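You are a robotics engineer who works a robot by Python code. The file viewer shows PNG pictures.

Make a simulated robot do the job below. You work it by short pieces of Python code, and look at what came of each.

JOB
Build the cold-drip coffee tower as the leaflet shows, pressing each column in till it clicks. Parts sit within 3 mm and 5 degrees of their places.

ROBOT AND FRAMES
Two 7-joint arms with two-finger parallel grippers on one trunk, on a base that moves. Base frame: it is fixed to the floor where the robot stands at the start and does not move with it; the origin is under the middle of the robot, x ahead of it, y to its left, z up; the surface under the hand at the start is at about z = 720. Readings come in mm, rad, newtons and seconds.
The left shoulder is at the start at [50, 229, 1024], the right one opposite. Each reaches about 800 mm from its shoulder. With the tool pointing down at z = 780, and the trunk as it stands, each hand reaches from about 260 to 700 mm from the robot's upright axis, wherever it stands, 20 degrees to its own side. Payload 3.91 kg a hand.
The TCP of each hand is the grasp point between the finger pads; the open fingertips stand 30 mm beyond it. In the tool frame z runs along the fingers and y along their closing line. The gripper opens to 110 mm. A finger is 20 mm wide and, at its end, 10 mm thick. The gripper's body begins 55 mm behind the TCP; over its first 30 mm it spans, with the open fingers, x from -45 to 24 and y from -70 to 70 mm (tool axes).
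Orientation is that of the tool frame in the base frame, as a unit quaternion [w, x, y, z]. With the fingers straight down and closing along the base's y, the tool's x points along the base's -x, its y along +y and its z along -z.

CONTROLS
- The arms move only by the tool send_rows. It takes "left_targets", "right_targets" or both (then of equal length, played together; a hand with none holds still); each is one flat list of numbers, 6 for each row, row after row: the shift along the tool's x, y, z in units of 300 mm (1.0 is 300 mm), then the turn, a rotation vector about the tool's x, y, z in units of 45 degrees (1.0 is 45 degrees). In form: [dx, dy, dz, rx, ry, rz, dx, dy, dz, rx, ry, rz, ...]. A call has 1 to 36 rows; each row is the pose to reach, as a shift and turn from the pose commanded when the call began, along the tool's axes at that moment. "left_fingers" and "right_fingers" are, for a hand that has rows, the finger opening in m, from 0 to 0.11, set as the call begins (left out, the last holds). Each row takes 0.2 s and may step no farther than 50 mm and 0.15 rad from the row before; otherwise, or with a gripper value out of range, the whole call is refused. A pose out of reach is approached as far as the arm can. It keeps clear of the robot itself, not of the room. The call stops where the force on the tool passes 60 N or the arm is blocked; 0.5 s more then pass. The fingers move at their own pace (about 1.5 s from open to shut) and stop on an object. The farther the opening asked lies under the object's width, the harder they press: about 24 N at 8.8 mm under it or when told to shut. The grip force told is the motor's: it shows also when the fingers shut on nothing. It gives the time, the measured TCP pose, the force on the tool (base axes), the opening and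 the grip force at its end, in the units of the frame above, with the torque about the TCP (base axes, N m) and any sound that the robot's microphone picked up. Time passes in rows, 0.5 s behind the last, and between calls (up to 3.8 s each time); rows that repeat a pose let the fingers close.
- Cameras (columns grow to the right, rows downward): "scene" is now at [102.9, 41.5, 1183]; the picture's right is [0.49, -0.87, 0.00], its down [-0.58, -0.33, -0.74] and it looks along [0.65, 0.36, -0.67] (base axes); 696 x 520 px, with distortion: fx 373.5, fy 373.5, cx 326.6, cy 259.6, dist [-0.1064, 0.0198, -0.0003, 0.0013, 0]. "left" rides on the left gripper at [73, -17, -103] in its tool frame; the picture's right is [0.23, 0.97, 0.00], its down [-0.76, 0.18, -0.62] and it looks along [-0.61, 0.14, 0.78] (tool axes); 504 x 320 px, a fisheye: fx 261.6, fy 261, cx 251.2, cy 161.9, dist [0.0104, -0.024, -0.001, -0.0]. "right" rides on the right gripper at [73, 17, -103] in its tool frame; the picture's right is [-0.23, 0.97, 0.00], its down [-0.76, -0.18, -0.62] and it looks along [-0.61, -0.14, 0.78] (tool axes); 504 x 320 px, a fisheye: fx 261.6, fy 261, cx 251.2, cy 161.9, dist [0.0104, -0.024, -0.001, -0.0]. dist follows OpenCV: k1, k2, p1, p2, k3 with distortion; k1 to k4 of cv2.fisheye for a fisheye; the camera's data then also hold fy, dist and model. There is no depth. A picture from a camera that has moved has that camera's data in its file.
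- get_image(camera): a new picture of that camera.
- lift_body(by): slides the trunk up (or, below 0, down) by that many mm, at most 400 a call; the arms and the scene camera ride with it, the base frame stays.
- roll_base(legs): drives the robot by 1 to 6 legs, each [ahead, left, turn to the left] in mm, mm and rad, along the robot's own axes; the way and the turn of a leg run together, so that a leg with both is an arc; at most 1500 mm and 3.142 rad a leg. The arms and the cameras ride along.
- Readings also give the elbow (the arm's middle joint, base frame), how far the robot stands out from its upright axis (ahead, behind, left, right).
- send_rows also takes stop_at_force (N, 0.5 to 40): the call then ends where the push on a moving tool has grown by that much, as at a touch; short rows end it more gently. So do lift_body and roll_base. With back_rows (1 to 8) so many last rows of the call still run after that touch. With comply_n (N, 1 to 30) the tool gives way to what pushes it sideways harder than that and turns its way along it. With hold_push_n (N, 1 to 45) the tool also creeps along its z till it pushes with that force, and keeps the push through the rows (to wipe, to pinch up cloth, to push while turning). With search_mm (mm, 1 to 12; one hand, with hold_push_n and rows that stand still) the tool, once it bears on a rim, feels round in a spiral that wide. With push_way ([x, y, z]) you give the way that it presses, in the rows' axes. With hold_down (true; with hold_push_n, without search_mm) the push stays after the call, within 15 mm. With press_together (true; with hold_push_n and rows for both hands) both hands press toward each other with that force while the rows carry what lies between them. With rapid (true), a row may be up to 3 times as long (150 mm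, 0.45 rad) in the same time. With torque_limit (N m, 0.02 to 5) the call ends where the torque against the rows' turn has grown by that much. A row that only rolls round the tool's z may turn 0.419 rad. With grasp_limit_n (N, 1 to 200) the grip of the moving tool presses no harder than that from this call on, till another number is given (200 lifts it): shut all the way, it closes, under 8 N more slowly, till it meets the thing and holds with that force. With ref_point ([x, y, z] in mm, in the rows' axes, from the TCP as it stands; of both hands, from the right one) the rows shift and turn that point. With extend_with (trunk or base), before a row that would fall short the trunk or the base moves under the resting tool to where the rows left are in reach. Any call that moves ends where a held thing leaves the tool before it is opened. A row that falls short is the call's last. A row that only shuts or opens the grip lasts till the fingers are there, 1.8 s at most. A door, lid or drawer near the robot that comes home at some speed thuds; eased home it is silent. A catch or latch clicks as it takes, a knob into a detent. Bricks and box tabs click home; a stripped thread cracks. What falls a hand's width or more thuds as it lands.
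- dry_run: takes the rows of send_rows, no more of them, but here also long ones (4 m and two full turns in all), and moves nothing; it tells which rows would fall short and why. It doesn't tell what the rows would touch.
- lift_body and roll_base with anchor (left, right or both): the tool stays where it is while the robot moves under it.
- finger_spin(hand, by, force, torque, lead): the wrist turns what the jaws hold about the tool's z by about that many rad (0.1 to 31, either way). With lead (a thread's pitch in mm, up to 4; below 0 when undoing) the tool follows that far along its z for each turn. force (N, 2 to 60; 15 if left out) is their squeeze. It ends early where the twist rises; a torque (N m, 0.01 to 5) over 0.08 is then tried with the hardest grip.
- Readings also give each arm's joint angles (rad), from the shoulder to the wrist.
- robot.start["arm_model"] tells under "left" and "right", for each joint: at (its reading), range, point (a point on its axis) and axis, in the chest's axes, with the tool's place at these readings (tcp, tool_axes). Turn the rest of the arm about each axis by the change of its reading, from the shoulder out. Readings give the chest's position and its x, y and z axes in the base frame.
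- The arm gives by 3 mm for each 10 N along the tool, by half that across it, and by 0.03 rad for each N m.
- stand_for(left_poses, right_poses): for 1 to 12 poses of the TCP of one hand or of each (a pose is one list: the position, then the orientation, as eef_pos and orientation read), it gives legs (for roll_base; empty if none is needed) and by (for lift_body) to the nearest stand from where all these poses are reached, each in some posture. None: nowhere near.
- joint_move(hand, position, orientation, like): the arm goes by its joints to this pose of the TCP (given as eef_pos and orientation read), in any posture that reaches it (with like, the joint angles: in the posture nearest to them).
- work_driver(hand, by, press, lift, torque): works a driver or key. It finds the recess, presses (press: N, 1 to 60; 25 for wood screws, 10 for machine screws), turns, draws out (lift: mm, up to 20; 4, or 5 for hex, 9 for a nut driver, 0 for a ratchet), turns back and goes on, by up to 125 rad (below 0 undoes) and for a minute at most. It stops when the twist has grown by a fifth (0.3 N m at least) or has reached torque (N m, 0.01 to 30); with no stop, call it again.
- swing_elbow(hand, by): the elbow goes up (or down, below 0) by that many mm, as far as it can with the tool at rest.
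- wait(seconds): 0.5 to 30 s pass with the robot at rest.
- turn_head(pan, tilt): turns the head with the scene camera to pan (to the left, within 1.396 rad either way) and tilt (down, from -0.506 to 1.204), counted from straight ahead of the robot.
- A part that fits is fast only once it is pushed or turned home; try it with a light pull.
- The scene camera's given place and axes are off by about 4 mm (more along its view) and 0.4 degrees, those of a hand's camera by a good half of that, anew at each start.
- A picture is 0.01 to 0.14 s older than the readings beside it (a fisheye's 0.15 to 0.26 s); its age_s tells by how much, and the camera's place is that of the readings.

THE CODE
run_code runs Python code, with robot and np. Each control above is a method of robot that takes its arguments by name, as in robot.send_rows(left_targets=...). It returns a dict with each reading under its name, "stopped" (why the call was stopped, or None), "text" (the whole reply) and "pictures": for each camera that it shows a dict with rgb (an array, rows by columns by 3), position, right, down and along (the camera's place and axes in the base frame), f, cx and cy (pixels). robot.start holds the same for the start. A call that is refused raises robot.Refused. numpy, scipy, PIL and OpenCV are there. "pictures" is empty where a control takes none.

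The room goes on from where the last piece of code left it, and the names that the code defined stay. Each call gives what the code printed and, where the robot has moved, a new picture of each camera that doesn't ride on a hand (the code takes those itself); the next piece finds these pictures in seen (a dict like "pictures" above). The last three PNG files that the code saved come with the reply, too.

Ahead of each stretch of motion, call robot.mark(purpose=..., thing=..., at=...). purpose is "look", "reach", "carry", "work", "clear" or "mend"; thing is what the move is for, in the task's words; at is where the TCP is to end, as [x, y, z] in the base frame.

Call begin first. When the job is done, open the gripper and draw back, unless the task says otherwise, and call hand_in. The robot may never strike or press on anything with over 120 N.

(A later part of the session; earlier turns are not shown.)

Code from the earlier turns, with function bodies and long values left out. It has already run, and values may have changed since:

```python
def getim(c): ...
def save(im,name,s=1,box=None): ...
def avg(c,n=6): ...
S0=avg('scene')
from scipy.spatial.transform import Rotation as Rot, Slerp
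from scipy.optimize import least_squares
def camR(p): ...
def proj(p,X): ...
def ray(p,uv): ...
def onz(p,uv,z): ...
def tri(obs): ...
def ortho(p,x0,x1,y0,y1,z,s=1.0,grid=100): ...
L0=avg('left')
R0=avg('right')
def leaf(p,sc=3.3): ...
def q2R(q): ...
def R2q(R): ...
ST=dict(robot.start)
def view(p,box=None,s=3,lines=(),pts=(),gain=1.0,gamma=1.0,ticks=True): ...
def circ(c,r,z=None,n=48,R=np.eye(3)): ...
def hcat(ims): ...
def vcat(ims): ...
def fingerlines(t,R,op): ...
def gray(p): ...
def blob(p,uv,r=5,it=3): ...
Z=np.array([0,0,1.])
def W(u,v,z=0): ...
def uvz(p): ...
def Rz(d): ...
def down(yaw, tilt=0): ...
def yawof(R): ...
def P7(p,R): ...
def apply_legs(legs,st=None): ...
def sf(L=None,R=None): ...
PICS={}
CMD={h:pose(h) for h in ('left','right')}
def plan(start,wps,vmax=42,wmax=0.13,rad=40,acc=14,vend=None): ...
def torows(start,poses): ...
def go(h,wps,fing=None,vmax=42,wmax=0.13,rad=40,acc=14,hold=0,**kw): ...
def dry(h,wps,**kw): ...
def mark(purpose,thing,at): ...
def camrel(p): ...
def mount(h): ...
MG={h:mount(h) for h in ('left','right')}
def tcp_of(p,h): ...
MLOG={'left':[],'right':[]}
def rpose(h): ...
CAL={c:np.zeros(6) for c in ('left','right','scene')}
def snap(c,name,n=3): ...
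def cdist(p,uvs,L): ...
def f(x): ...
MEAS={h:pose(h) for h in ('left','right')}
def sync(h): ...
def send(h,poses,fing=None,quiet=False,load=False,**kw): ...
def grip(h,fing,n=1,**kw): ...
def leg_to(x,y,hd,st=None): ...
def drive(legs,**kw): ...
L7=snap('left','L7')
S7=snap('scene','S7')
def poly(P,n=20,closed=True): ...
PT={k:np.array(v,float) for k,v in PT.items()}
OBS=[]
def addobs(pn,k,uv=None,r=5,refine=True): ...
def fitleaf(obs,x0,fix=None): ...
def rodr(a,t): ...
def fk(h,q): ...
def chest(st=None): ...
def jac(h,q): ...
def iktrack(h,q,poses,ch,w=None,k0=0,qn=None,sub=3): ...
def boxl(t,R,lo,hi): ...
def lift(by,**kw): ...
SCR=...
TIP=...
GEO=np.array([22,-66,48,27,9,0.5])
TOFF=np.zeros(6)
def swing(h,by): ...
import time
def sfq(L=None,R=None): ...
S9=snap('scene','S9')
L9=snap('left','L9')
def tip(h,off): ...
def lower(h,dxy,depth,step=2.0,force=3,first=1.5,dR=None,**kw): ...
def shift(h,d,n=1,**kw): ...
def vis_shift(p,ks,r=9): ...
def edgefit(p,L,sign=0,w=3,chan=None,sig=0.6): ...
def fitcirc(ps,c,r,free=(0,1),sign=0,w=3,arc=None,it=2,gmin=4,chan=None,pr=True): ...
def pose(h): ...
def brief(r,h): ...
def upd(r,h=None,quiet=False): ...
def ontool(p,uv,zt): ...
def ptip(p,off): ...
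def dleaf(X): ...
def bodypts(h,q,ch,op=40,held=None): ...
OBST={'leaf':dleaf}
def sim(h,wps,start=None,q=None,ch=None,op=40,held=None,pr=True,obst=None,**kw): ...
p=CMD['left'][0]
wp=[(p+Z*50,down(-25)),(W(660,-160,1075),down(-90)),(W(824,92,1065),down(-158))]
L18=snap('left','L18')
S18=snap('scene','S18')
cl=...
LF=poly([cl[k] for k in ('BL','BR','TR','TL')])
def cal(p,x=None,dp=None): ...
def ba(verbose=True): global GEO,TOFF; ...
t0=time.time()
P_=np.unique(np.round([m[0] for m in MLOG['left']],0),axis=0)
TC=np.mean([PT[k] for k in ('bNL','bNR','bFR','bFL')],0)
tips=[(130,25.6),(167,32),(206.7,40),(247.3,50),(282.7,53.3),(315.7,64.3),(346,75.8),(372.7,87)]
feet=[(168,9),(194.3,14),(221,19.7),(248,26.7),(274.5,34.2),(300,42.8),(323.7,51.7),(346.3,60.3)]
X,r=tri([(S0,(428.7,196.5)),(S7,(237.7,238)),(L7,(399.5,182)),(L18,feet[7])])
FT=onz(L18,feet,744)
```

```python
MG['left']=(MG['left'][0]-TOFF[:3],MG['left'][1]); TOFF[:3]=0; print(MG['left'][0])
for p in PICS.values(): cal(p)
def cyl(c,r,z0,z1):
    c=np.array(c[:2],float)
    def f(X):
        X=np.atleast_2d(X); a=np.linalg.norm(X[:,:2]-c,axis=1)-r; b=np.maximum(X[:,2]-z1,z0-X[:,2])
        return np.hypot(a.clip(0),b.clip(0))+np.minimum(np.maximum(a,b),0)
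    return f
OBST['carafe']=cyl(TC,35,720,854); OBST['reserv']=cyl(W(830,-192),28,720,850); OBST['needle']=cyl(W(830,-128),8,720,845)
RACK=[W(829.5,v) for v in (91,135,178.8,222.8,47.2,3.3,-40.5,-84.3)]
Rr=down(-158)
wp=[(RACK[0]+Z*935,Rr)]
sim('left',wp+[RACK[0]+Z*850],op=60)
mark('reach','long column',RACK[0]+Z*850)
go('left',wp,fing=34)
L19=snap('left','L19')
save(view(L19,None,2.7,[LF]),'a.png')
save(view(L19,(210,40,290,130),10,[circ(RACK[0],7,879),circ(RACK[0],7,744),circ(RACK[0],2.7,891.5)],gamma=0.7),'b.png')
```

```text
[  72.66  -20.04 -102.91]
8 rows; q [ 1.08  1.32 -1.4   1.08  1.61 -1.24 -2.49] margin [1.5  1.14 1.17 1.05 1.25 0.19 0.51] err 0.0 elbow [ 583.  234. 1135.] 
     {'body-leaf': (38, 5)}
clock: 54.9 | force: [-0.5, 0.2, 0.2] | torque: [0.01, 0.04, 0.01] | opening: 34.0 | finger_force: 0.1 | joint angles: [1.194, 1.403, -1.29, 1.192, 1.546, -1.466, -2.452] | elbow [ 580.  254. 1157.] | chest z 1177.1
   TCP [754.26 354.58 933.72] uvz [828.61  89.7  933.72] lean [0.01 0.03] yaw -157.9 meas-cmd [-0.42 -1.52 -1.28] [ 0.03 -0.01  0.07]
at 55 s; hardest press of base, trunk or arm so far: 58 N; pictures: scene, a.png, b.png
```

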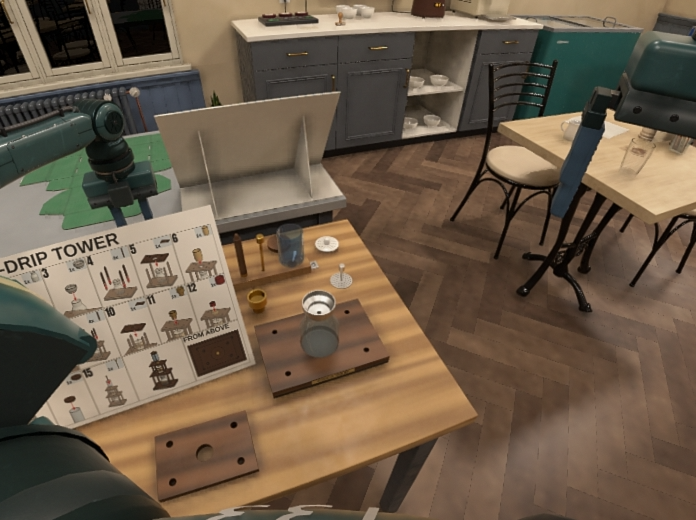

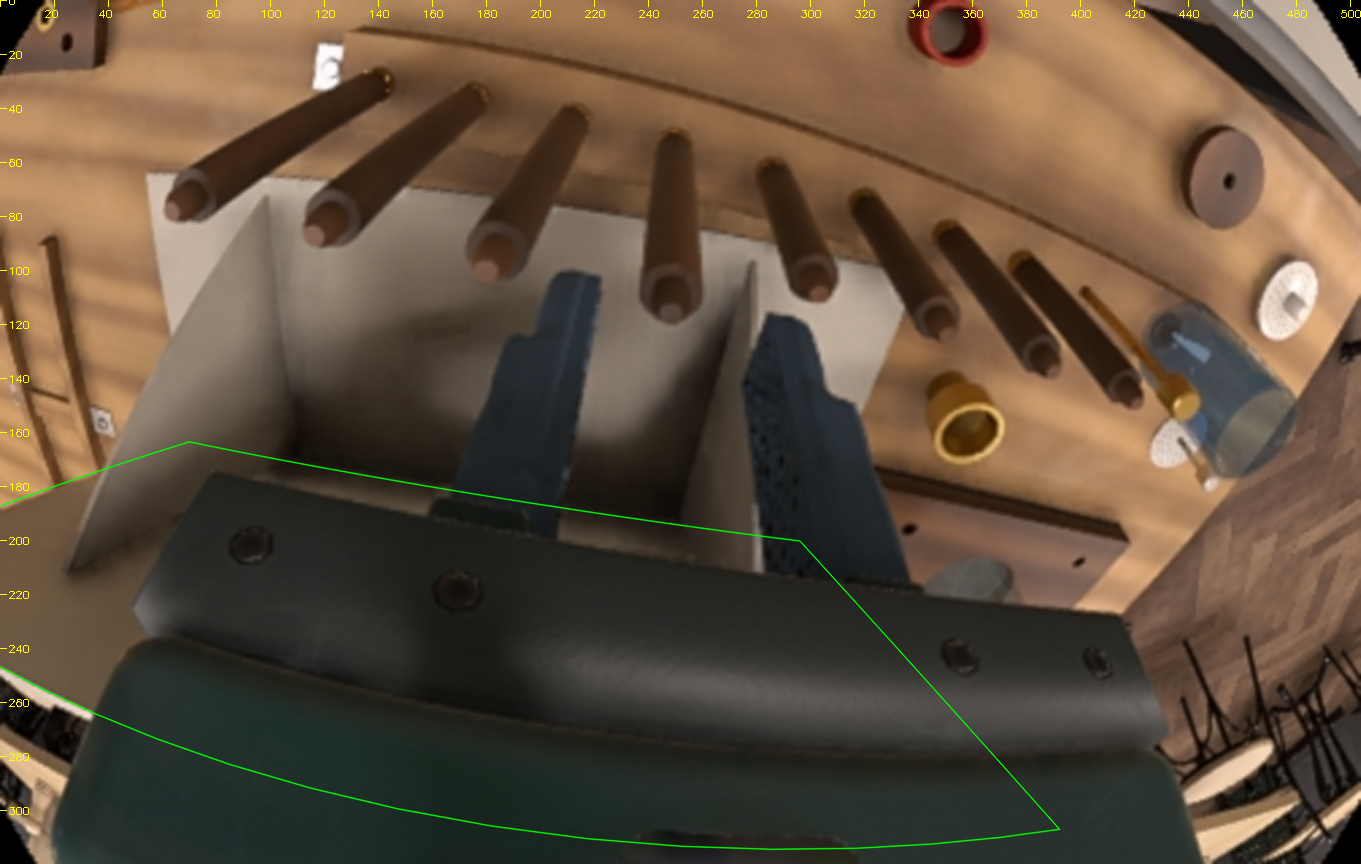

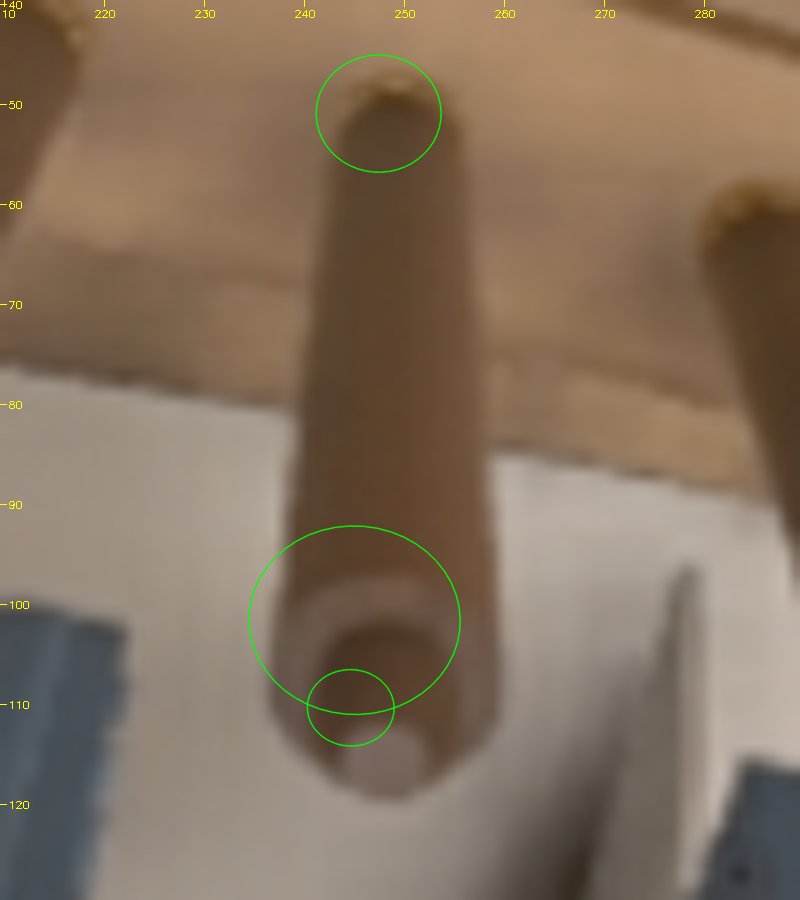

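```python
def bright(p,uv,r):
    q=dict(p); q['rgb']=255-np.asarray(p['rgb'],np.float32); return blob(q,uv,r)
def sil(p,a,b,r,n=30):
    """two silhouette lines of a cylinder a-b"""
    ax=(b-a)/np.linalg.norm(b-a); w=p['position']-a; w=w-ax*(w@ax); D=np.linalg.norm(w); w/=D; s=np.cross(ax,w)
    return [np.linspace(a,b,n)+r*(w*r/D+sg*s*np.sqrt(1-(r/D)**2)) for sg in (-1,1)]
def siledges(p,a,b,r,w=2.5,n=30,gmin=3):
    E=[]
    for L in sil(p,a,b,r,n):
        e,g=edgefit(p,L,0,w); E.append(e[g>gmin])
    return E
def raydist(p,e,a,b):
    d=ray(p,e); ax=(b-a)/np.linalg.norm(b-a); n=np.cross(d,ax); n/=np.linalg.norm(n,axis=1,keepdims=True); return np.abs(n@(a-p['position']))
tips19=[(63.7,78.3),(116.3,87),(179.7,99.3),(248,115.6),(303.3,108.5),(350,123.7),(389.5,137.5),(420,149)]
for i in range(8):
    X,r=tri([(L18,tips[i]),(L19,tips19[i])]); print(i,uvz(X),r); PT['c%d'%i]=X
    addobs('L18','c%d'%i,tips[i],refine=False); addobs('L19','c%d'%i,tips19[i],refine=False)
Ns=[];ls=[];pts=[]
for i in range(8):
    X=PT['c%d'%i]; a=np.r_[X[:2],756]; b=X-Z*18
    E=siledges(L19,a,b,7.2); nn=[]
    for e in E:
        d=ray(L19,e); n=np.linalg.svd(d)[2][-1]
        for it in range(3):
            k=np.abs(d@n)<max(np.percentile(np.abs(d@n),70),3e-4); n=np.linalg.svd(d[k])[2][-1]
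        nn.append(n*np.sign(n@np.cross(Z,X-L19['position']))); pts+=list(e[::3])
    Ns+=nn; print(i,[round(n[2]*1e3,1) for n in nn],[np.median(raydist(L19,e,a,b)).round(2) for e in E])
Ns=np.array(Ns); s=least_squares(lambda x:Ns@[x[0],x[1],1e3],[0,0],loss='soft_l1',f_scale=2); print('apparent vertical (mrad)',uvz(s.x),s.fun)
save(view(L19,(40,10,440,170),3.4,pts=pts),'a.png')
```

```text
0 [826.15 221.95 890.15] [array([1. , 1.6]), array([-1.7, -2.4])]
1 [826.64 177.14 891.43] [array([1.1, 1.1]), array([-2. , -1.7])]
2 [828.58 132.65 895.23] [array([1.1, 0.5]), array([-1.9, -0.8])]
3 [830.3   89.65 899.14] [array([ 0.7, -0. ]), array([-1.1,  0. ])]
4 [830.73  47.53 866.38] [array([ 0.3, -0.1]), array([-0.5,  0.2])]
5 [830.14   4.77 864.42] [array([-0.1,  0.1]), array([ 0.2, -0.1])]
6 [829.83 -39.1  863.09] [array([-0.1,  0.1]), array([ 0.2, -0.1])]
7 [829.13 -83.78 860.44] [array([-0.2,  0.1]), array([ 0.2, -0.2])]
0 [np.float64(0.7), np.float64(2.6)] [np.float64(9.6), np.float64(6.1)]
1 [np.float64(0.4), np.float64(4.6)] [np.float64(9.26), np.float64(6.17)]
2 [np.float64(3.8), np.float64(3.5)] [np.float64(9.03), np.float64(5.85)]
3 [np.float64(-4.3), np.float64(5.4)] [np.float64(7.9), np.float64(6.62)]
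4 [np.float64(0.3), np.float64(3.0)] [np.float64(7.4), np.float64(7.01)]
5 [np.float64(-1.2), np.float64(2.0)] [np.float64(7.43), np.float64(6.99)]
6 [np.float64(5.0), np.float64(0.8)] [np.float64(7.49), np.float64(7.2)]
7 [np.float64(-1.6), np.float64(1.4)] [np.float64(7.8), np.float64(7.09)]
apparent vertical (mrad) [0.74 3.05 0.  ] [-1.79  0.36 -2.51  1.92  0.69  0.42 -6.83  2.48 -1.35  0.94 -2.2   0.7   4.42 -0.01 -1.91  0.9 ]
at 55 s; hardest press of base, trunk or arm so far: 58 N; pictures: a.png
```

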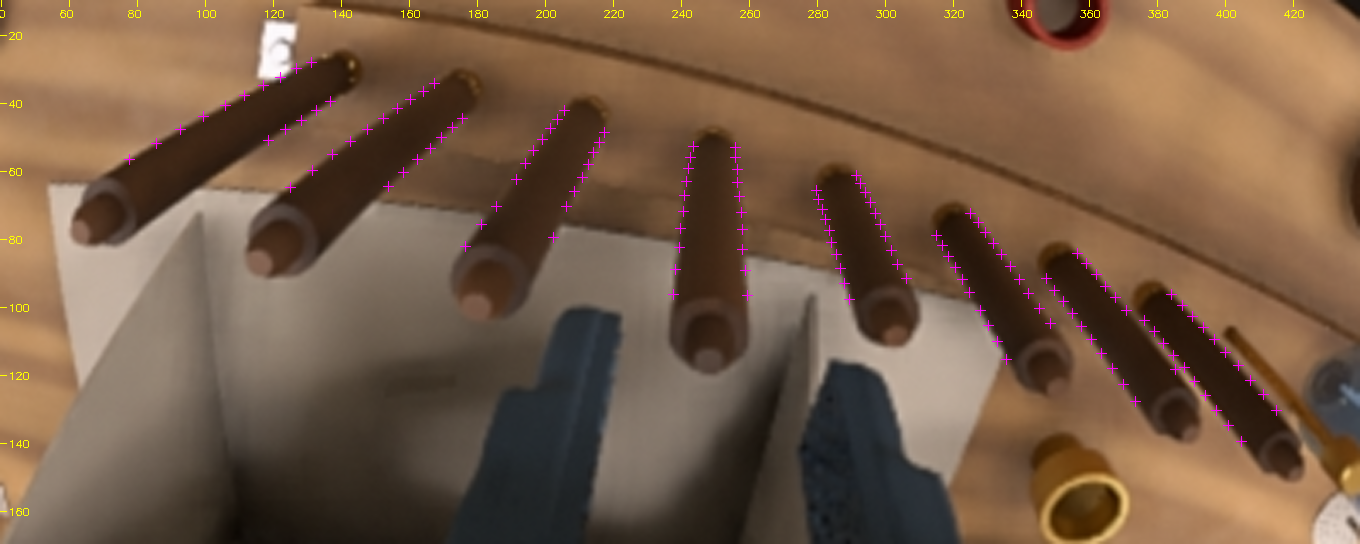

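```python
addobs('L19','bFL',(336.5,195.5),5); addobs('L19','bFR',(399,208),4)
PT['lid']=W(924,-192,732); addobs('L18','lid',(411.3,38),4); addobs('L19','lid',(455,67),4.5)
addobs('L7','c7',(431.8,250.5),refine=False); addobs('S7','c7',(228.5,183.5),refine=False)
ba(); MG['left']=(MG['left'][0]-TOFF[:3],MG['left'][1]); TOFF[:3]=0; print(MG['left'][0])
for p in PICS.values(): cal(p)
print(L19['dp'],L18['dp'])
X=PT['c3']
for z in (880,884,888): print(uvz(fitcirc([L19],onz(L19,(248.2,108),z),7.3,(0,1,3),w=2,gmin=1.5)[:3]))
print(uvz(onz(L19,(249.5,52.5),744)),uvz(L19['tcp'][0]))
```

```text
left [ 3.28 -1.11 -0.83 -4.4   4.3  -4.36] +- [0.45 0.58 0.8  1.37 0.89 0.75]
right [ 0.4  -0.34  0.53 -6.19  4.61 -1.58] +- [0.57 0.66 0.92 1.83 1.55 0.99]
scene [-1.82  1.02  8.93  0.01  1.25 -5.31] +- [0.87 1.14 0.92 1.63 1.26 0.9 ]
geo [ 23.83 -64.64  45.62  25.04   8.98   0.91] toff [-0.38 -0.02 -0.33 -0.62  0.11 -0.3 ]
bFL [650.61 105.92 745.45] +- [0.39 0.47 0.97] uv [ 649.65 -111.67]
bFR [700.59 -35.71 745.44] +- [0.49 0.47 1.  ] uv [ 650.8  -261.85]
bNL [560.49  74.17 744.46] +- [0.42 0.43 0.99] uv [ 554.1  -112.35]
bNR [610.36 -67.83 744.52] +- [0.43 0.45 0.98] uv [ 555.03 -262.85]
c0 [708.41 478.63 891.5 ] +- [0.8  0.92 1.35] uv [825.64 221.92]
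c1 [723.68 437.   892.38] +- [0.87 0.83 1.57] uv [826.53 177.59]
c2 [739.73 396.   894.84] +- [0.62 0.76 1.34] uv [828.35 133.59]
c3 [754.87 355.63 897.  ] +- [0.79 0.85 1.82] uv [829.53  90.5 ]
c4 [769.34 315.75 864.19] +- [0.77 1.2  2.4 ] uv [830.22  48.07]
c5 [782.48 274.63 862.07] +- [0.47 1.   1.52] uv [829.26   4.92]
c6 [796.71 232.91 861.25] +- [0.45 0.99 1.34] uv [829.13 -39.16]
c7 [810.63 189.33 857.73] +- [0.44 0.64 0.92] uv [828.11 -84.9 ]
fun [465.85  -2.33 719.31] +- [0.56 0.42 1.26] uv [ 439.71 -153.87]
lid [935.82 119.31 732.86] +- [1.29 2.45 2.93] uv [ 923.68 -191.86]
t1 [380.17 237.01 731.31] +- [0.4  0.48 0.97] uv [436.62 100.33]
t2 [414.96 138.53 731.06] +- [0.38 0.44 0.95] uv [437.45  -4.11]
t3 [471.96 158.66 731.  ] +- [0.39 0.45 0.97] uv [497.9   -3.64]
t4 [437.04 257.05 731.06] +- [0.4  0.48 0.96] uv [496.92 100.76]
rms 0.21501714011122117 [('L18', 'bFR', array([0.99, 0.25])), ('L18', 'c0', array([0.07, 1.82])), ('L18', 'c1', array([0.18, 0.85])), ('L18', 'c4', array([-0.16, -0.7 ])), ('L18', 'lid', array([ 0.74, -0.03])), ('L19', 'bFL', array([-0.75, -0.25])), ('L19', 'bFR', array([-0.53, -0.22]))] dp sd 0.7765836849782826
[  73.05  -20.03 -102.59]
[0.2  2.07 0.04] [-0.25 -3.7   0.04]
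circle [752.03 353.86 880.     8.02] n 67 med res 0.22
[826.27  89.74 880.  ]
circle [753.73 355.01 884.     7.82] n 67 med res 0.23
[828.25  90.28 884.  ]
circle [755.41 356.15 888.     7.62] n 67 med res 0.22
[830.21  90.81 888.  ]
[828.69  90.22 744.  ] [829.6   89.49 934.71]
at 55 s; hardest press of base, trunk or arm so far: 58 N; pictures: none, as the robot has not moved
```

```python
OBS[:]=[o for o in OBS if o[0]!='L18']
NS_cam=Ns@camR(L19)
DPS={'L5':2.5,'L6':2.5,'L19':np.array([.7,.7,2.5]),'L10':1.5,'L16':1.5,'L7':1.0,'L9':1.0}
CAL['left']=np.array([3.32,-1.67,-0.55,-4.33,5.15,-4.14]); NS_cam=Ns@camR(cal(L19))
def ba(verbose=True):
    global GEO,TOFF
    ks=sorted({o[1] for o in OBS if sum(q[1]==o[1] for q in OBS)>1}); cs=['left','right','scene']
    ob=[o for o in OBS if o[1] in ks]; pns=sorted({o[0] for o in ob}|{'L0','R0','L19'}); n1=30+3*len(ks)
    x0=np.r_[np.concatenate([CAL[c] for c in cs]),GEO,TOFF,np.concatenate([PT[k] for k in ks]),np.concatenate([PICS[pn].get('dp',np.zeros(3)) for pn in pns])]
    grp={pn:([ks.index(o[1]) for o in ob if o[0]==pn],np.array([o[2] for o in ob if o[0]==pn])) for pn in pns}
    ob=[o for pn in pns for o in ob if o[0]==pn]; sg=np.array([np.ones(3)*DPS.get(pn,0.6) for pn in pns])
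    def f(x):
        X=x[30:n1].reshape(-1,3); D=x[n1:].reshape(-1,3); r=[]
        for j,pn in enumerate(pns):
            i=cs.index(PICS[pn]['cam']); cal(PICS[pn],x[6*i:6*i+6],D[j])
            if len(grp[pn][0]): r.append(((proj(PICS[pn],X[grp[pn][0]])-grp[pn][1])/0.15).ravel())
        g=x[18:24]
        for h,p,to in (('left',L0,x[24:27]),('right',R0,x[27:30])):
            t,R=p['tcp']; t=t+R@to
            r.append(((proj(p,t+np.array([[g[0],y,g[1]] for y in (-g[2],-g[3],g[3],g[2])])@R.T)-SCR[h])/0.4).ravel())
            r.append(((proj(p,t+np.array([[a*g[4],b*(55+g[5]),30] for a,b,_ in TIP[h]])@R.T)-[c for _,_,c in TIP[h]])/(0.5 if h=='left' else 0.8)).ravel())
        r.append((NS_cam@camR(L19).T)[:,2]/2.5e-3)
        pr=x[:18]/np.r_[[1.5]*3,[4]*3,[1.5]*3,[4]*3,[3,3,7],[5]*3]
        return np.r_[np.concatenate(r),pr,(g-[24,-66,48,27,9,0.3])/[1,10,10,10,2,1],x[24:30]/0.4,(D/sg).ravel()]
    s=least_squares(f,x0,loss='soft_l1',f_scale=2,max_nfev=15); sd=np.sqrt(np.diag(np.linalg.inv(s.jac.T@s.jac))); f(s.x)
    for i,c in enumerate(cs):
        CAL[c]=s.x[6*i:6*i+6]; print(c,CAL[c],'+-',sd[6*i:6*i+6])
    GEO=s.x[18:24]; TOFF=s.x[24:30]; print('geo',GEO,'toff',TOFF)
    for i,k in enumerate(ks):
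        PT[k]=s.x[30+3*i:33+3*i]
        if verbose: print(k,PT[k],'+-',sd[30+3*i:33+3*i],'uv',uvz(PT[k])[:2])
    for p in PICS.values(): cal(p)
    res=s.fun[:2*len(ob)].reshape(-1,2)*0.15; print('rms',res.std(),[(o[0],o[1],r) for o,r in zip(ob,res) if np.abs(r).max()>0.5])
    if verbose: print({pn:PICS[pn]['dp'].round(1) for pn in pns})
def ba2(verbose=True):
    MG['left']=(np.array([72.7,-17.4,-103.1]),MG['left'][1]); ba(verbose)
    MG['left']=(MG['left'][0]-TOFF[:3],MG['left'][1]); print(MG['left'][0])
    for p in PICS.values(): cal(p)
ba2()
TC=np.mean([PT[k] for k in ('bNL','bNR','bFR','bFL')],0); print(TC,uvz(TC))
c=onz(L19,(249.5,52.5),744); d=(c-L19['tcp'][0])[:2]; print(uvz(d))
p=CMD['left'][0]
go('left',[(np.r_[p[:2]+d,856],Rr)],vmax=30,hold=1)
L20=snap('left','L20'); t,R=L20['tcp']
save(view(L20,(180,40,330,220),6,[circ(t,7.3,z) for z in (744,826,856,884)]+[(l,1) for l in fingerlines(t,R,34)],gamma=0.7),'a.png')
```

```text
left [ 1.19 -1.95 -0.81 -2.33  2.3  -3.53] +- [0.34 0.43 0.75 0.84 0.73 0.71]
right [ 0.27 -0.59  0.79 -5.08  1.93 -0.87] +- [0.44 0.49 0.83 1.58 1.41 0.96]
scene [-0.75  2.    9.98 -0.87  2.61 -4.36] +- [0.8  1.08 0.87 1.57 1.19 0.87]
geo [ 24.03 -64.77  45.23  24.83   8.97   0.82] toff [ 0.06  0.1  -0.04 -0.21 -0.07 -0.11]
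bFL [649.35 104.   744.71] +- [0.42 0.38 0.87] uv [ 647.83 -113.07]
bFR [698.96 -37.62 744.85] +- [0.51 0.41 0.9 ] uv [ 648.63 -263.13]
bNL [558.86  72.23 744.82] +- [0.47 0.35 0.9 ] uv [ 551.93 -113.65]
bNR [608.55 -69.31 744.63] +- [0.47 0.39 0.89] uv [ 552.83 -263.66]
c7 [809.43 187.04 856.43] +- [0.47 0.48 0.82] uv [826.23 -86.67]
fun [464.44  -3.73 719.94] +- [0.6  0.37 1.2 ] uv [ 437.92 -154.73]
t1 [379.58 234.61 731.91] +- [0.46 0.41 0.94] uv [435.28  98.25]
t2 [414.02 136.55 731.73] +- [0.44 0.37 0.91] uv [435.92  -5.68]
t3 [470.73 156.42 731.72] +- [0.45 0.38 0.92] uv [496.01  -5.35]
t4 [436.17 254.42 731.74] +- [0.47 0.41 0.93] uv [495.24  98.55]
rms 0.06827991382671844 []
{'L0': array([-1.4,  0.4, -0.5]), 'L10': array([1.3, 0.9, 0.2]), 'L12': array([-0.3, -0.1,  0.1]), 'L16': array([0.7, 1.4, 1.5]), 'L17': array([ 0.1, -0.9,  0.2]), 'L19': array([-0. , -0.2,  1.6]), 'L2': array([ 0.2, -0. ,  0.2]), 'L5': array([ 1. ,  0.5, -0.5]), 'L6': array([0.1, 0.5, 0. ]), 'L7': array([-0.4,  0.2, -0.2]), 'L8': array([0. , 0.1, 0.1]), 'L9': array([ 0.2,  0.6, -0.7]), 'R0': array([ 0.5, -0.1,  0.1]), 'S0': array([-0.1, -0.1, -0.1]), 'S18': array([ 0. , -0. , -0.1]), 'S7': array([0. , 0. , 0.1]), 'S8': array([ 0.1,  0. , -0. ]), 'S9': array([0.1, 0. , 0. ])}
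[  72.64  -17.5  -103.06]
[628.93  17.32 744.75] [ 600.31 -188.38  744.75]
[-0.9   0.92  0.  ]
clock: 56.5 | force: [-0.1, -0.3, -0.2] | torque: [0.02, -0.04, -0.01] | opening: 34.0 | finger_force: 0.0 | joint angles: [1.145, 1.337, -1.466, 1.1, 1.627, -1.251, -2.484] | elbow [ 581.  236. 1137.] | chest z 1176.0
   TCP [754.58 354.66 855.82] uvz [828.94  89.67 855.82] lean [0.01 0.12] yaw -157.9 meas-cmd [ 1.19 -1.52 -0.18] [ 0.12 -0.01  0.06]
at 56 s; hardest press of base, trunk or arm so far: 58 N; pictures: scene, a.png
```

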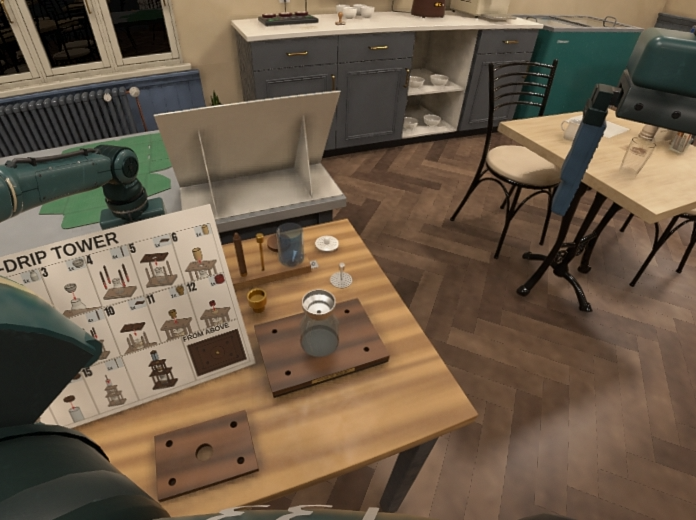

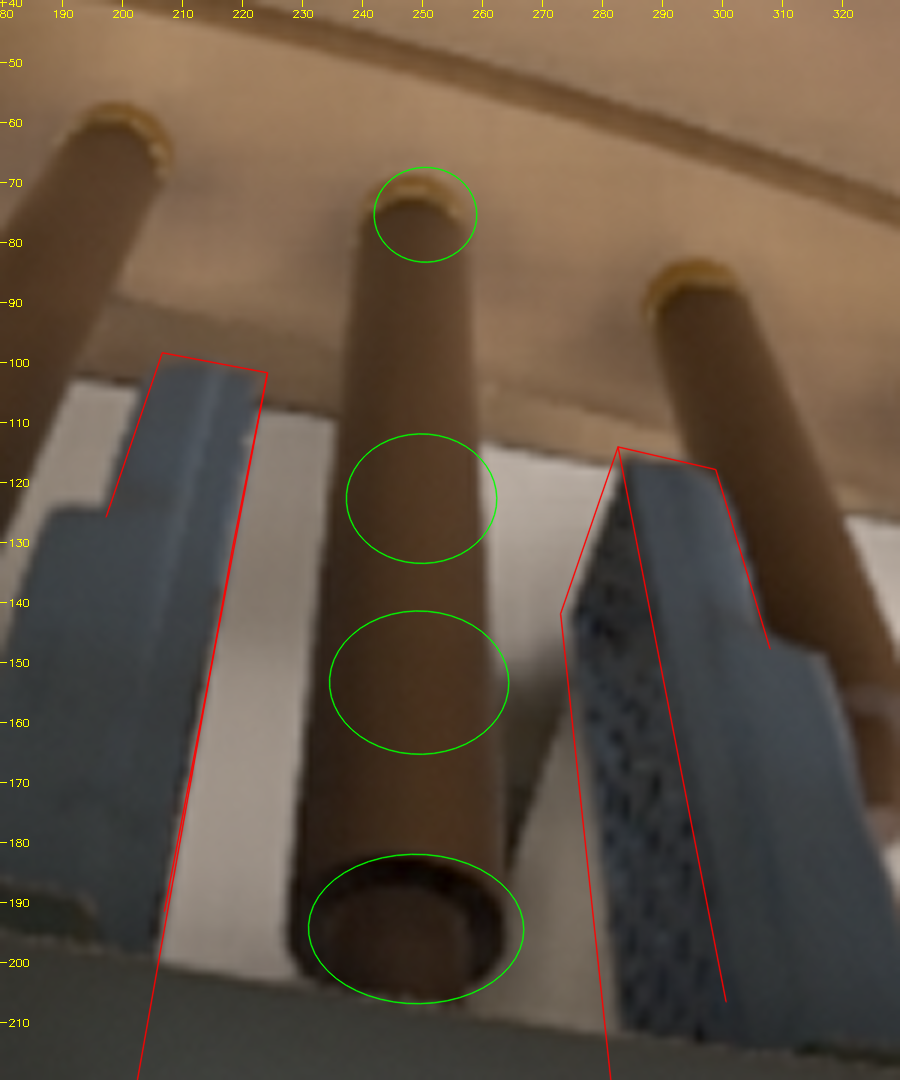

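```python
for i,c in enumerate(RACK): OBST['rack%d'%i]=cyl(c,7.5,720,897 if i<4 else 858)
def grip_at(h,d,fing,n=3,**kw):
    p,R=CMD[h]; return send(h,[(p+np.r_[d[:2],0],R)]*n,fing,load=True,**kw)
HELD=([[0,0,z] for z in np.linspace(0,125,12)],7.5)
def carry_wps(hole,yaw,zh,zt=1020):
    p=CMD['left'][0]
    return [(p+Z*40,CMD['left'][1]),np.r_[p[:2],zt],W(815,-150,zt),(np.r_[hole[:2],zt],down(yaw)),(np.r_[hole[:2],zh],down(yaw))]
RADS=[0,50,90,60]
del OBST['rack0']
sim('left',carry_wps(PT['bNR'],-180,888),op=14,held=HELD,rad=RADS); dry('left',carry_wps(PT['bNR'],-180,888),rad=RADS)
grip_at('left',R@[-0.2,-1.3,0],0)
L21=snap('left','L21'); zg=MEAS['left'][0][2]
if 10<ST['left_opening']<17:
    mark('carry','long column',np.r_[PT['bNR'][:2],zg])
    go('left',carry_wps(PT['bNR'],-180,888),rad=RADS,hold=1)
    L22=snap('left','L22'); S22=snap('scene','S22'); t,R=L22['tcp']
    ls=[circ(t+R@[0,0,zg-744],7.3,R=R),(circ(PT['bNR'],4.5),2)]
    uv=proj(S22,PT['bNR'])
    save(hcat([view(L22,(220,40,280,110),10,ls,gamma=0.7),view(S22,(uv[0]-25,uv[1]-45,uv[0]+25,uv[1]+15),12,ls,gamma=0.7)]),'a.png')
    save(view(L22,None,2),'b.png')
```

```text
21 rows; q [ 1.26  0.66 -1.44  1.59  1.32 -1.52 -1.69] margin [1.46 1.06 1.1  0.87 1.24 0.26 0.5 ] err 0.0 elbow [ 596.   33. 1099.] 
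     {'body-leaf': (36, 2), 'body-rack1': (23, 0), 'body-rack2': (33, 0), 'fing-carafe': (34, 20), 'fing-rack1': (12, 2), 'fing-rack4': (11, 0), 'held-carafe': (37, 14), 'held-rack1': (29, 3), 'held-rack4': (27, 4), 'held-rack5': (29, 6), 'held-rack6': (30, 7), 'held-rack7': (30, 8)}
dry 21 every row is in reach
clock: 57.1 | force: [0.8, -0.5, 0.4] | mean force: [0.68, -0.28, 0.23] | torque: [-0.08, -0.02, 0.0] | opening: 15.0 | finger_force: 23.6 | joint angles: [1.141, 1.342, -1.464, 1.103, 1.628, -1.25, -2.496] | elbow [ 578.  236. 1141.] | chest z 1176.0
   TCP [753.36 355.78 856.34] uvz [828.15  91.13 856.34] lean [ 0.06 -0.01] yaw -158.4 meas-cmd [ 0.35 -1.15  0.38] [-0.04 -0.06 -0.41]
clock: 61.8 | force: [-0.1, -0.1, -0.8] | torque: [-0.04, -0.04, 0.0] | opening: 14.9 | finger_force: 23.8 | joint angles: [1.237, 0.665, -1.414, 1.611, 1.306, -1.522, -1.693] | elbow [ 596.   36. 1098.] | chest z 1177.3
   TCP [608.58 -67.93 888.73] uvz [ 553.31 -262.36  888.73] lean [ 0.31 -0.38] yaw 179.8 meas-cmd [0.03 1.38 0.73] [-0.37 -0.31 -0.17]
at 62 s; hardest press of base, trunk or arm so far: 58 N; pictures: scene, a.png, b.png
```

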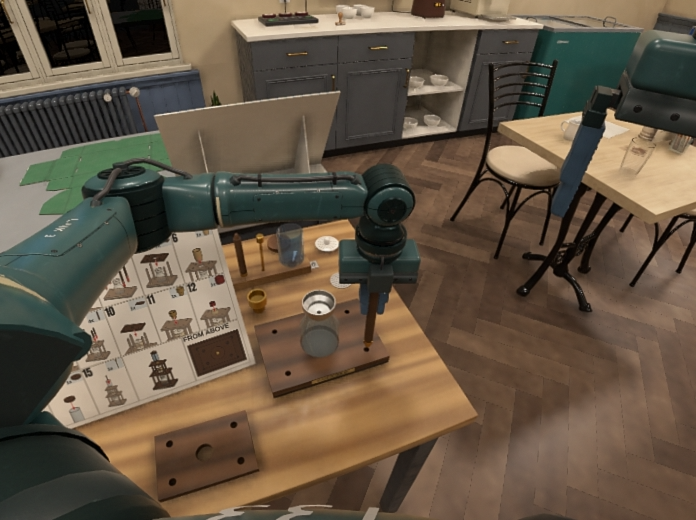

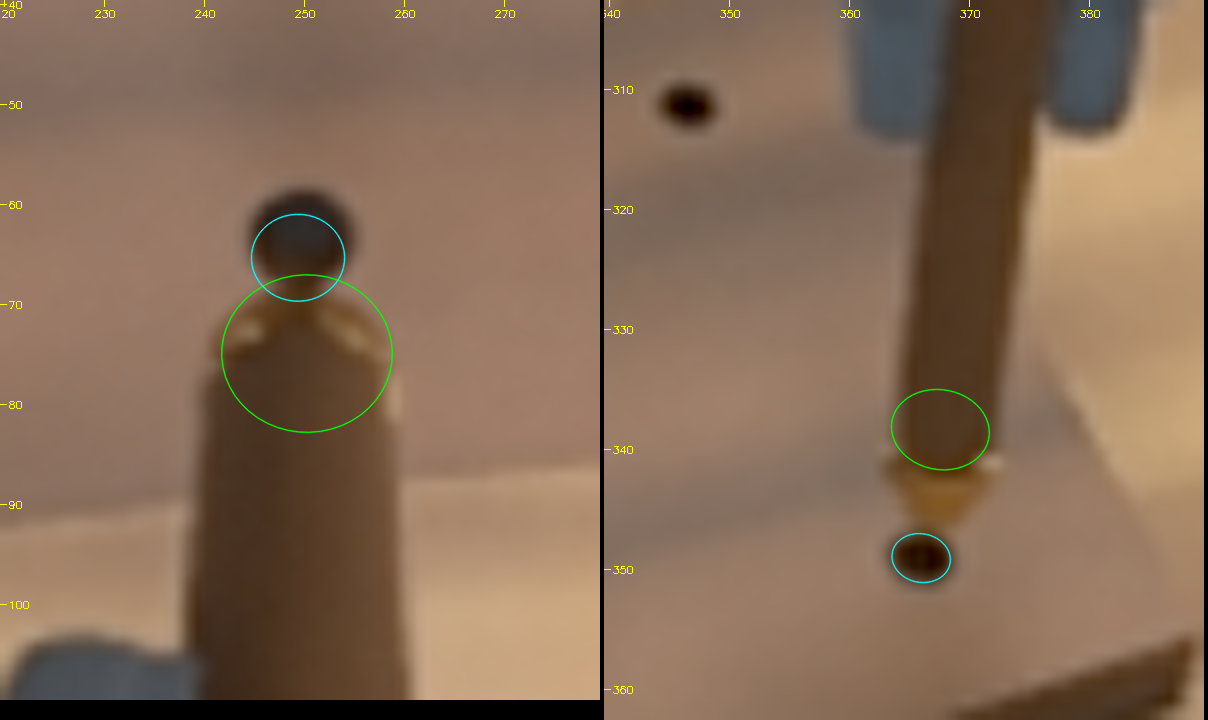

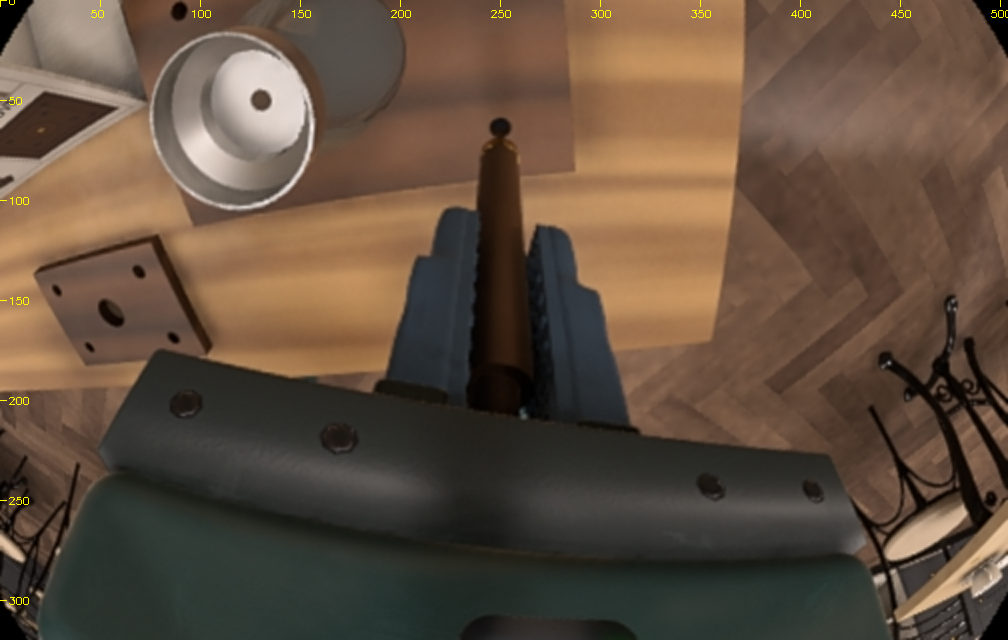

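```python
def locate(p,obs,sz=0.7):
    """shift picture p so that known points fit; obs: list of (X,uv)"""
    def f(x):
        cal(p,None,x); return np.r_[np.concatenate([(proj(p,X)-uv)/0.15 for X,uv in obs]),x/[3,3,sz]]
    s=least_squares(f,np.zeros(3),loss='soft_l1',f_scale=2); f(s.x); print('locate dp',s.x,'res',s.fun[:-3]*0.15); return s.x
hx=fitcirc([L22],onz(L22,(249.8,63.2),PT['bNR'][2]),5,(0,1,3),sign=1,arc=(-120,120),w=2)
uvh=proj(L22,hx[:3])
addobs('L22','bNR',uvh,refine=False); addobs('L22','bFL',None,6.5)
for k in ('t1','t2','t3','t4'): addobs('L22',k,r=5.5)
OBS[:]=[o for o in OBS if o[:2]!=('L22','bFL')]
ba2()
t,R=L22['tcp']
for zb in (110,112,114,116):
    c=fitcirc([L22],t+R@[-1,0,zb],7.8,(0,1),arc=(-90,90),w=1.5,gmin=2,pr=False)
    e=ontool(L22,(249.8,68.2),zb); print(zb,'front edge',e,'centre x',e[0]-7.8*0.97, 'scene',R.T@(onz(S22,(367.2,344.3),t[2]-zb)-t))
print('pin',R.T@(tri([(L22,(250,68.7)),(S22,(366.7,345.2))])[0]-t))
ls=[circ(t+R@[-1,-0.3,113],7.8,R=R),(circ(PT['bNR'],5),2),(circ(t+R@[-1,-0.3,129],2.7,R=R),1)]
uv=proj(S22,PT['bNR'])
save(vcat([hcat([view(L22,(235,55,265,85),18,l,gamma=0.7),view(S22,(uv[0]-12,uv[1]-18,uv[0]+12,uv[1]+6),22,l,gamma=0.7)]) for l in ([],ls)]),'a.png')
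```

```text
circle [610.56 -69.23 744.63   5.04] n 48 med res 0.01
left [ 1.26 -1.89 -0.29 -2.25  2.41 -3.67] +- [0.29 0.43 0.67 0.8  0.7  0.68]
right [ 0.24 -0.62  1.17 -5.08  2.08 -0.89] +- [0.44 0.49 0.78 1.56 1.36 0.95]
scene [-0.66  2.15 10.26 -0.74  2.46 -4.3 ] +- [0.77 1.05 0.82 1.52 1.15 0.82]
geo [ 23.98 -64.54  45.07  24.74   8.94   0.66] toff [-0.05  0.2  -0.04 -0.2  -0.07 -0.15]
bFL [649.82 104.08 744.16] +- [0.35 0.3  0.84] uv [ 648.31 -113.15]
bFR [699.47 -37.61 744.28] +- [0.43 0.33 0.86] uv [ 649.12 -263.28]
bNL [559.23  72.27 744.27] +- [0.37 0.28 0.84] uv [ 552.29 -113.73]
bNR [609.15 -69.41 743.82] +- [0.35 0.31 0.82] uv [ 553.37 -263.95]
c7 [809.81 187.13 856.  ] +- [0.46 0.43 0.8 ] uv [826.62 -86.71]
fun [464.73  -3.73 719.42] +- [0.52 0.3  1.16] uv [ 438.2  -154.83]
t1 [379.81 234.67 731.46] +- [0.38 0.36 0.83] uv [435.52  98.24]
t2 [414.26 136.61 731.28] +- [0.35 0.3  0.82] uv [436.16  -5.7 ]
t3 [470.97 156.48 731.29] +- [0.34 0.31 0.82] uv [496.26  -5.38]
t4 [436.36 254.48 731.4 ] +- [0.37 0.35 0.83] uv [495.44  98.55]
rms 0.06888095214499307 []
{'L0': array([-1.5,  0.3, -0.5]), 'L10': array([1.4, 1. , 0. ]), 'L12': array([-0.2, -0. , -0.1]), 'L16': array([0.8, 1.5, 1.4]), 'L17': array([ 0.2, -0.8,  0.1]), 'L19': array([ 0.5, -0.2,  1.3]), 'L2': array([ 0.1, -0.2,  0.3]), 'L22': array([-0.7,  0.1,  0.4]), 'L5': array([ 0.9,  0.3, -0.6]), 'L6': array([-0. ,  0.4, -0.1]), 'L7': array([-0.3,  0.3, -0.3]), 'L8': array([ 0.1,  0.2, -0. ]), 'L9': array([ 0.2,  0.6, -0.7]), 'R0': array([ 0.5, -0.1,  0.1]), 'S0': array([-0.2, -0.2, -0.2]), 'S18': array([ 0., -0., -0.]), 'S7': array([0. , 0.1, 0.1]), 'S8': array([0.1, 0.1, 0. ]), 'S9': array([0.1, 0. , 0. ])}
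[  72.75  -17.6  -103.06]
110 front edge [  6.59  -1.88 110.  ] centre x -0.9715366457032077 scene [-14.01  -2.1  109.91]
112 front edge [  5.95  -1.74 112.  ] centre x -1.6132391723829729 scene [-12.62  -1.84 111.92]
114 front edge [  5.31  -1.6  114.  ] centre x -2.254941699062738 scene [-11.23  -1.57 113.93]
116 front edge [  4.67  -1.46 116.  ] centre x -2.8966442257425173 scene [ -9.84  -1.31 115.94]
pin [ -0.83  -0.18 131.79]
at 62 s; hardest press of base, trunk or arm so far: 58 N; pictures: a.png
```

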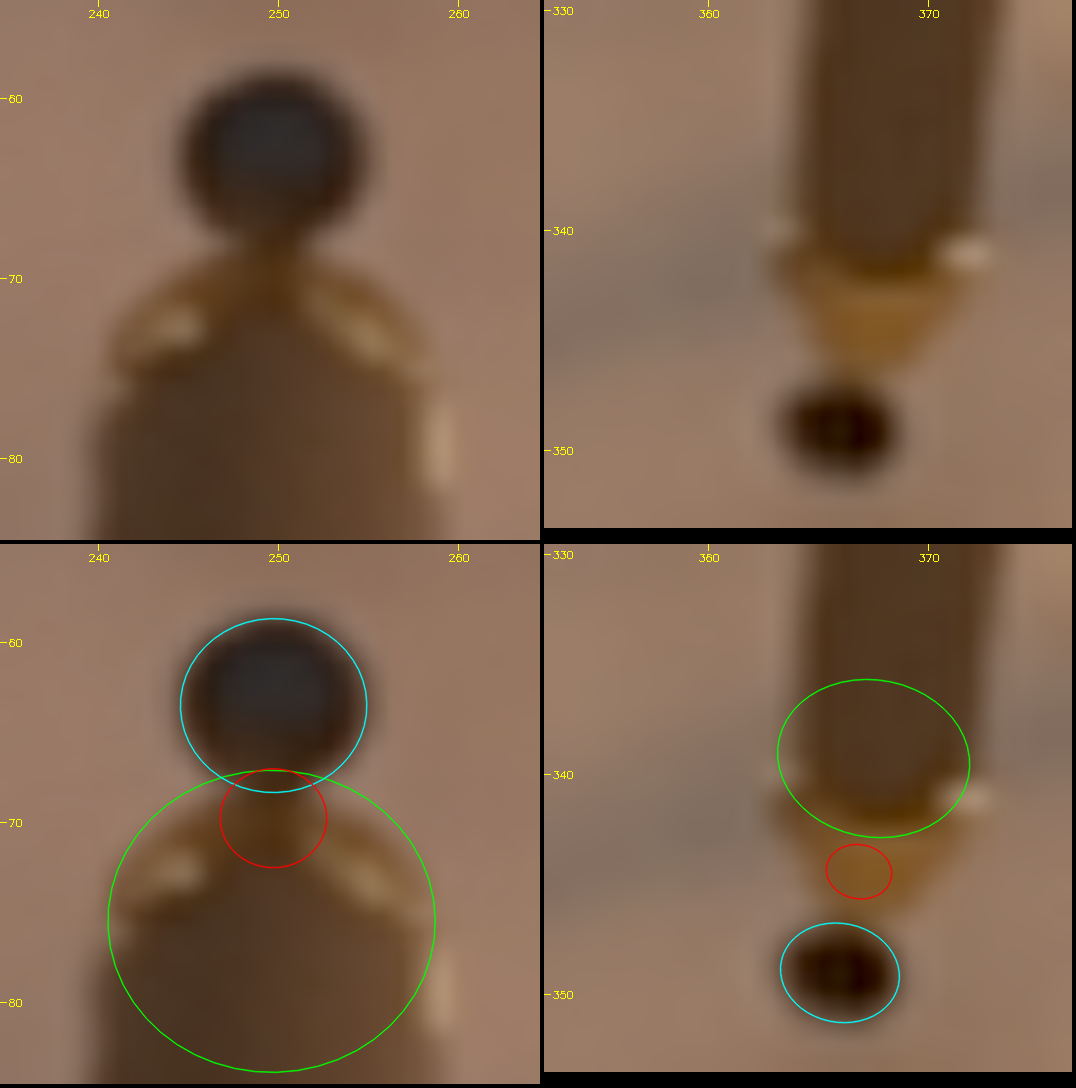

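```python
off=np.array([-2.3,-0.3,132]); d=PT['bNR']-ptip(L22,off); print(d)
p,R=CMD['left']; d=d[:2]
send('left',[(p+np.r_[d,-3],R),(p+np.r_[d,-7],R)]+[(p+np.r_[d,-z],R) for z in np.arange(10,34,2.5)],stop_at_force=5)
print('shoulder over plate',tip('left',[0,0,115.5])[2]-744)
L23=snap('left','L23'); S23=snap('scene','S23'); t,R=L23['tcp']
ls=[(circ(PT['bNR'],7.5),2)]
save(hcat([view(L23,(230,55,270,95),14,ls,gamma=0.7),view(S23,(uv[0]-14,uv[1]-18,uv[0]+14,uv[1]+10),20,ls,gamma=0.7)]),'a.png')
```

```text
[  2.41   0.23 -13.19]
clock: 64.9 | force: [3.6, -3.5, -0.6] | torque: [0.17, 0.07, 0.01] | opening: 14.9 | finger_force: 24.2 | joint angles: [1.194, 0.646, -1.431, 1.559, 1.269, -1.473, -1.716] | heard: snap | stopped in row 12 (left hand): the force on the tool changed by as much as was asked; the commanded pose now lies on the row's line, as far along as the tool got | elbow [ 591.   36. 1084.] | chest z 1177.2
   TCP [611.62 -69.71 859.44] uvz [ 555.6  -265.04  859.44] lean [ 0.18 -0.23] yaw 179.9 meas-cmd [ 0.65 -0.91  3.8 ] [-0.16 -0.11 -0.04]
shoulder over plate -0.05405974379118561
at 65 s; hardest press of base, trunk or arm so far: 58 N; pictures: scene, a.png
```

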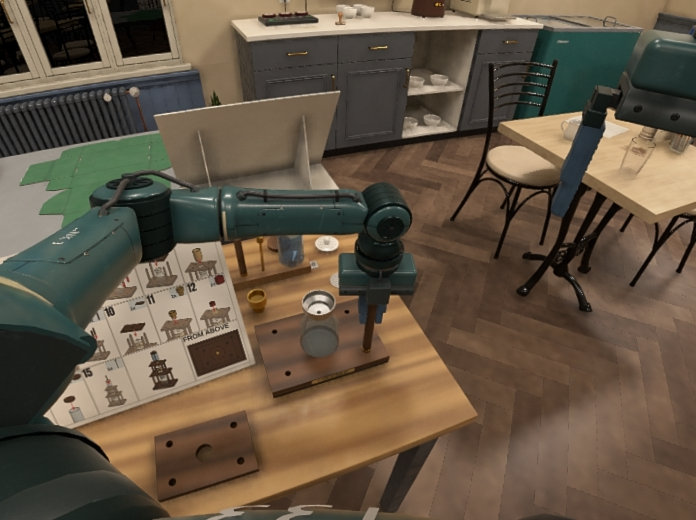

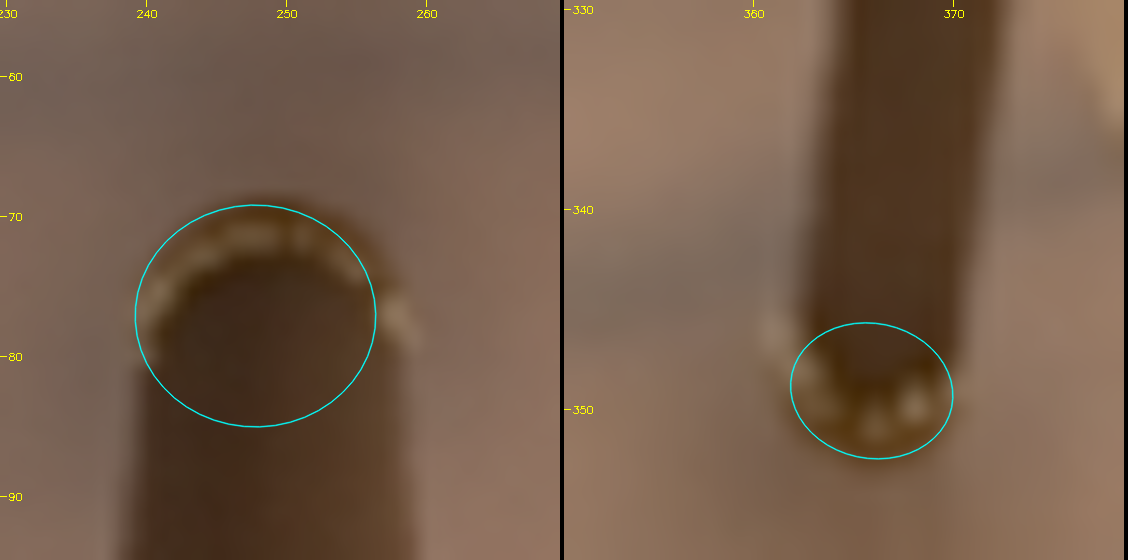

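```python
def pull(dz=1.5):
    p,R=CMD['left']; z0=MEAS['left'][0][2]
    r=send('left',[(p+Z*dz,R)]*3,load=True); print('   rose',MEAS['left'][0][2]-z0); return r
mark('work','long column',MEAS['left'][0]+Z*1.5)
pull(1.5)
L24=snap('left','L24')
save(hcat([view(q,(200,30,300,100),6,gamma=0.7) for q in (L23,L24)]),'a.png')
```

```text
clock: 65.6 | force: [6.0, -4.6, -4.3] | mean force: [5.03, -3.97, -3.71] | torque: [0.11, 0.05, 0.05] | opening: 14.9 | finger_force: 24.1 | joint angles: [1.194, 0.648, -1.431, 1.562, 1.269, -1.473, -1.714] | elbow [ 591.   36. 1084.] | chest z 1176.2
   TCP [611.42 -69.66 859.41] uvz [ 555.43 -264.93  859.41] lean [ 0.23 -0.24] yaw 179.9 meas-cmd [-0.2   0.05 -1.53] [-0.01 -0.05 -0.01]
   rose -0.03203831487974185
at 66 s; hardest press of base, trunk or arm so far: 58 N; pictures: scene, a.png
```

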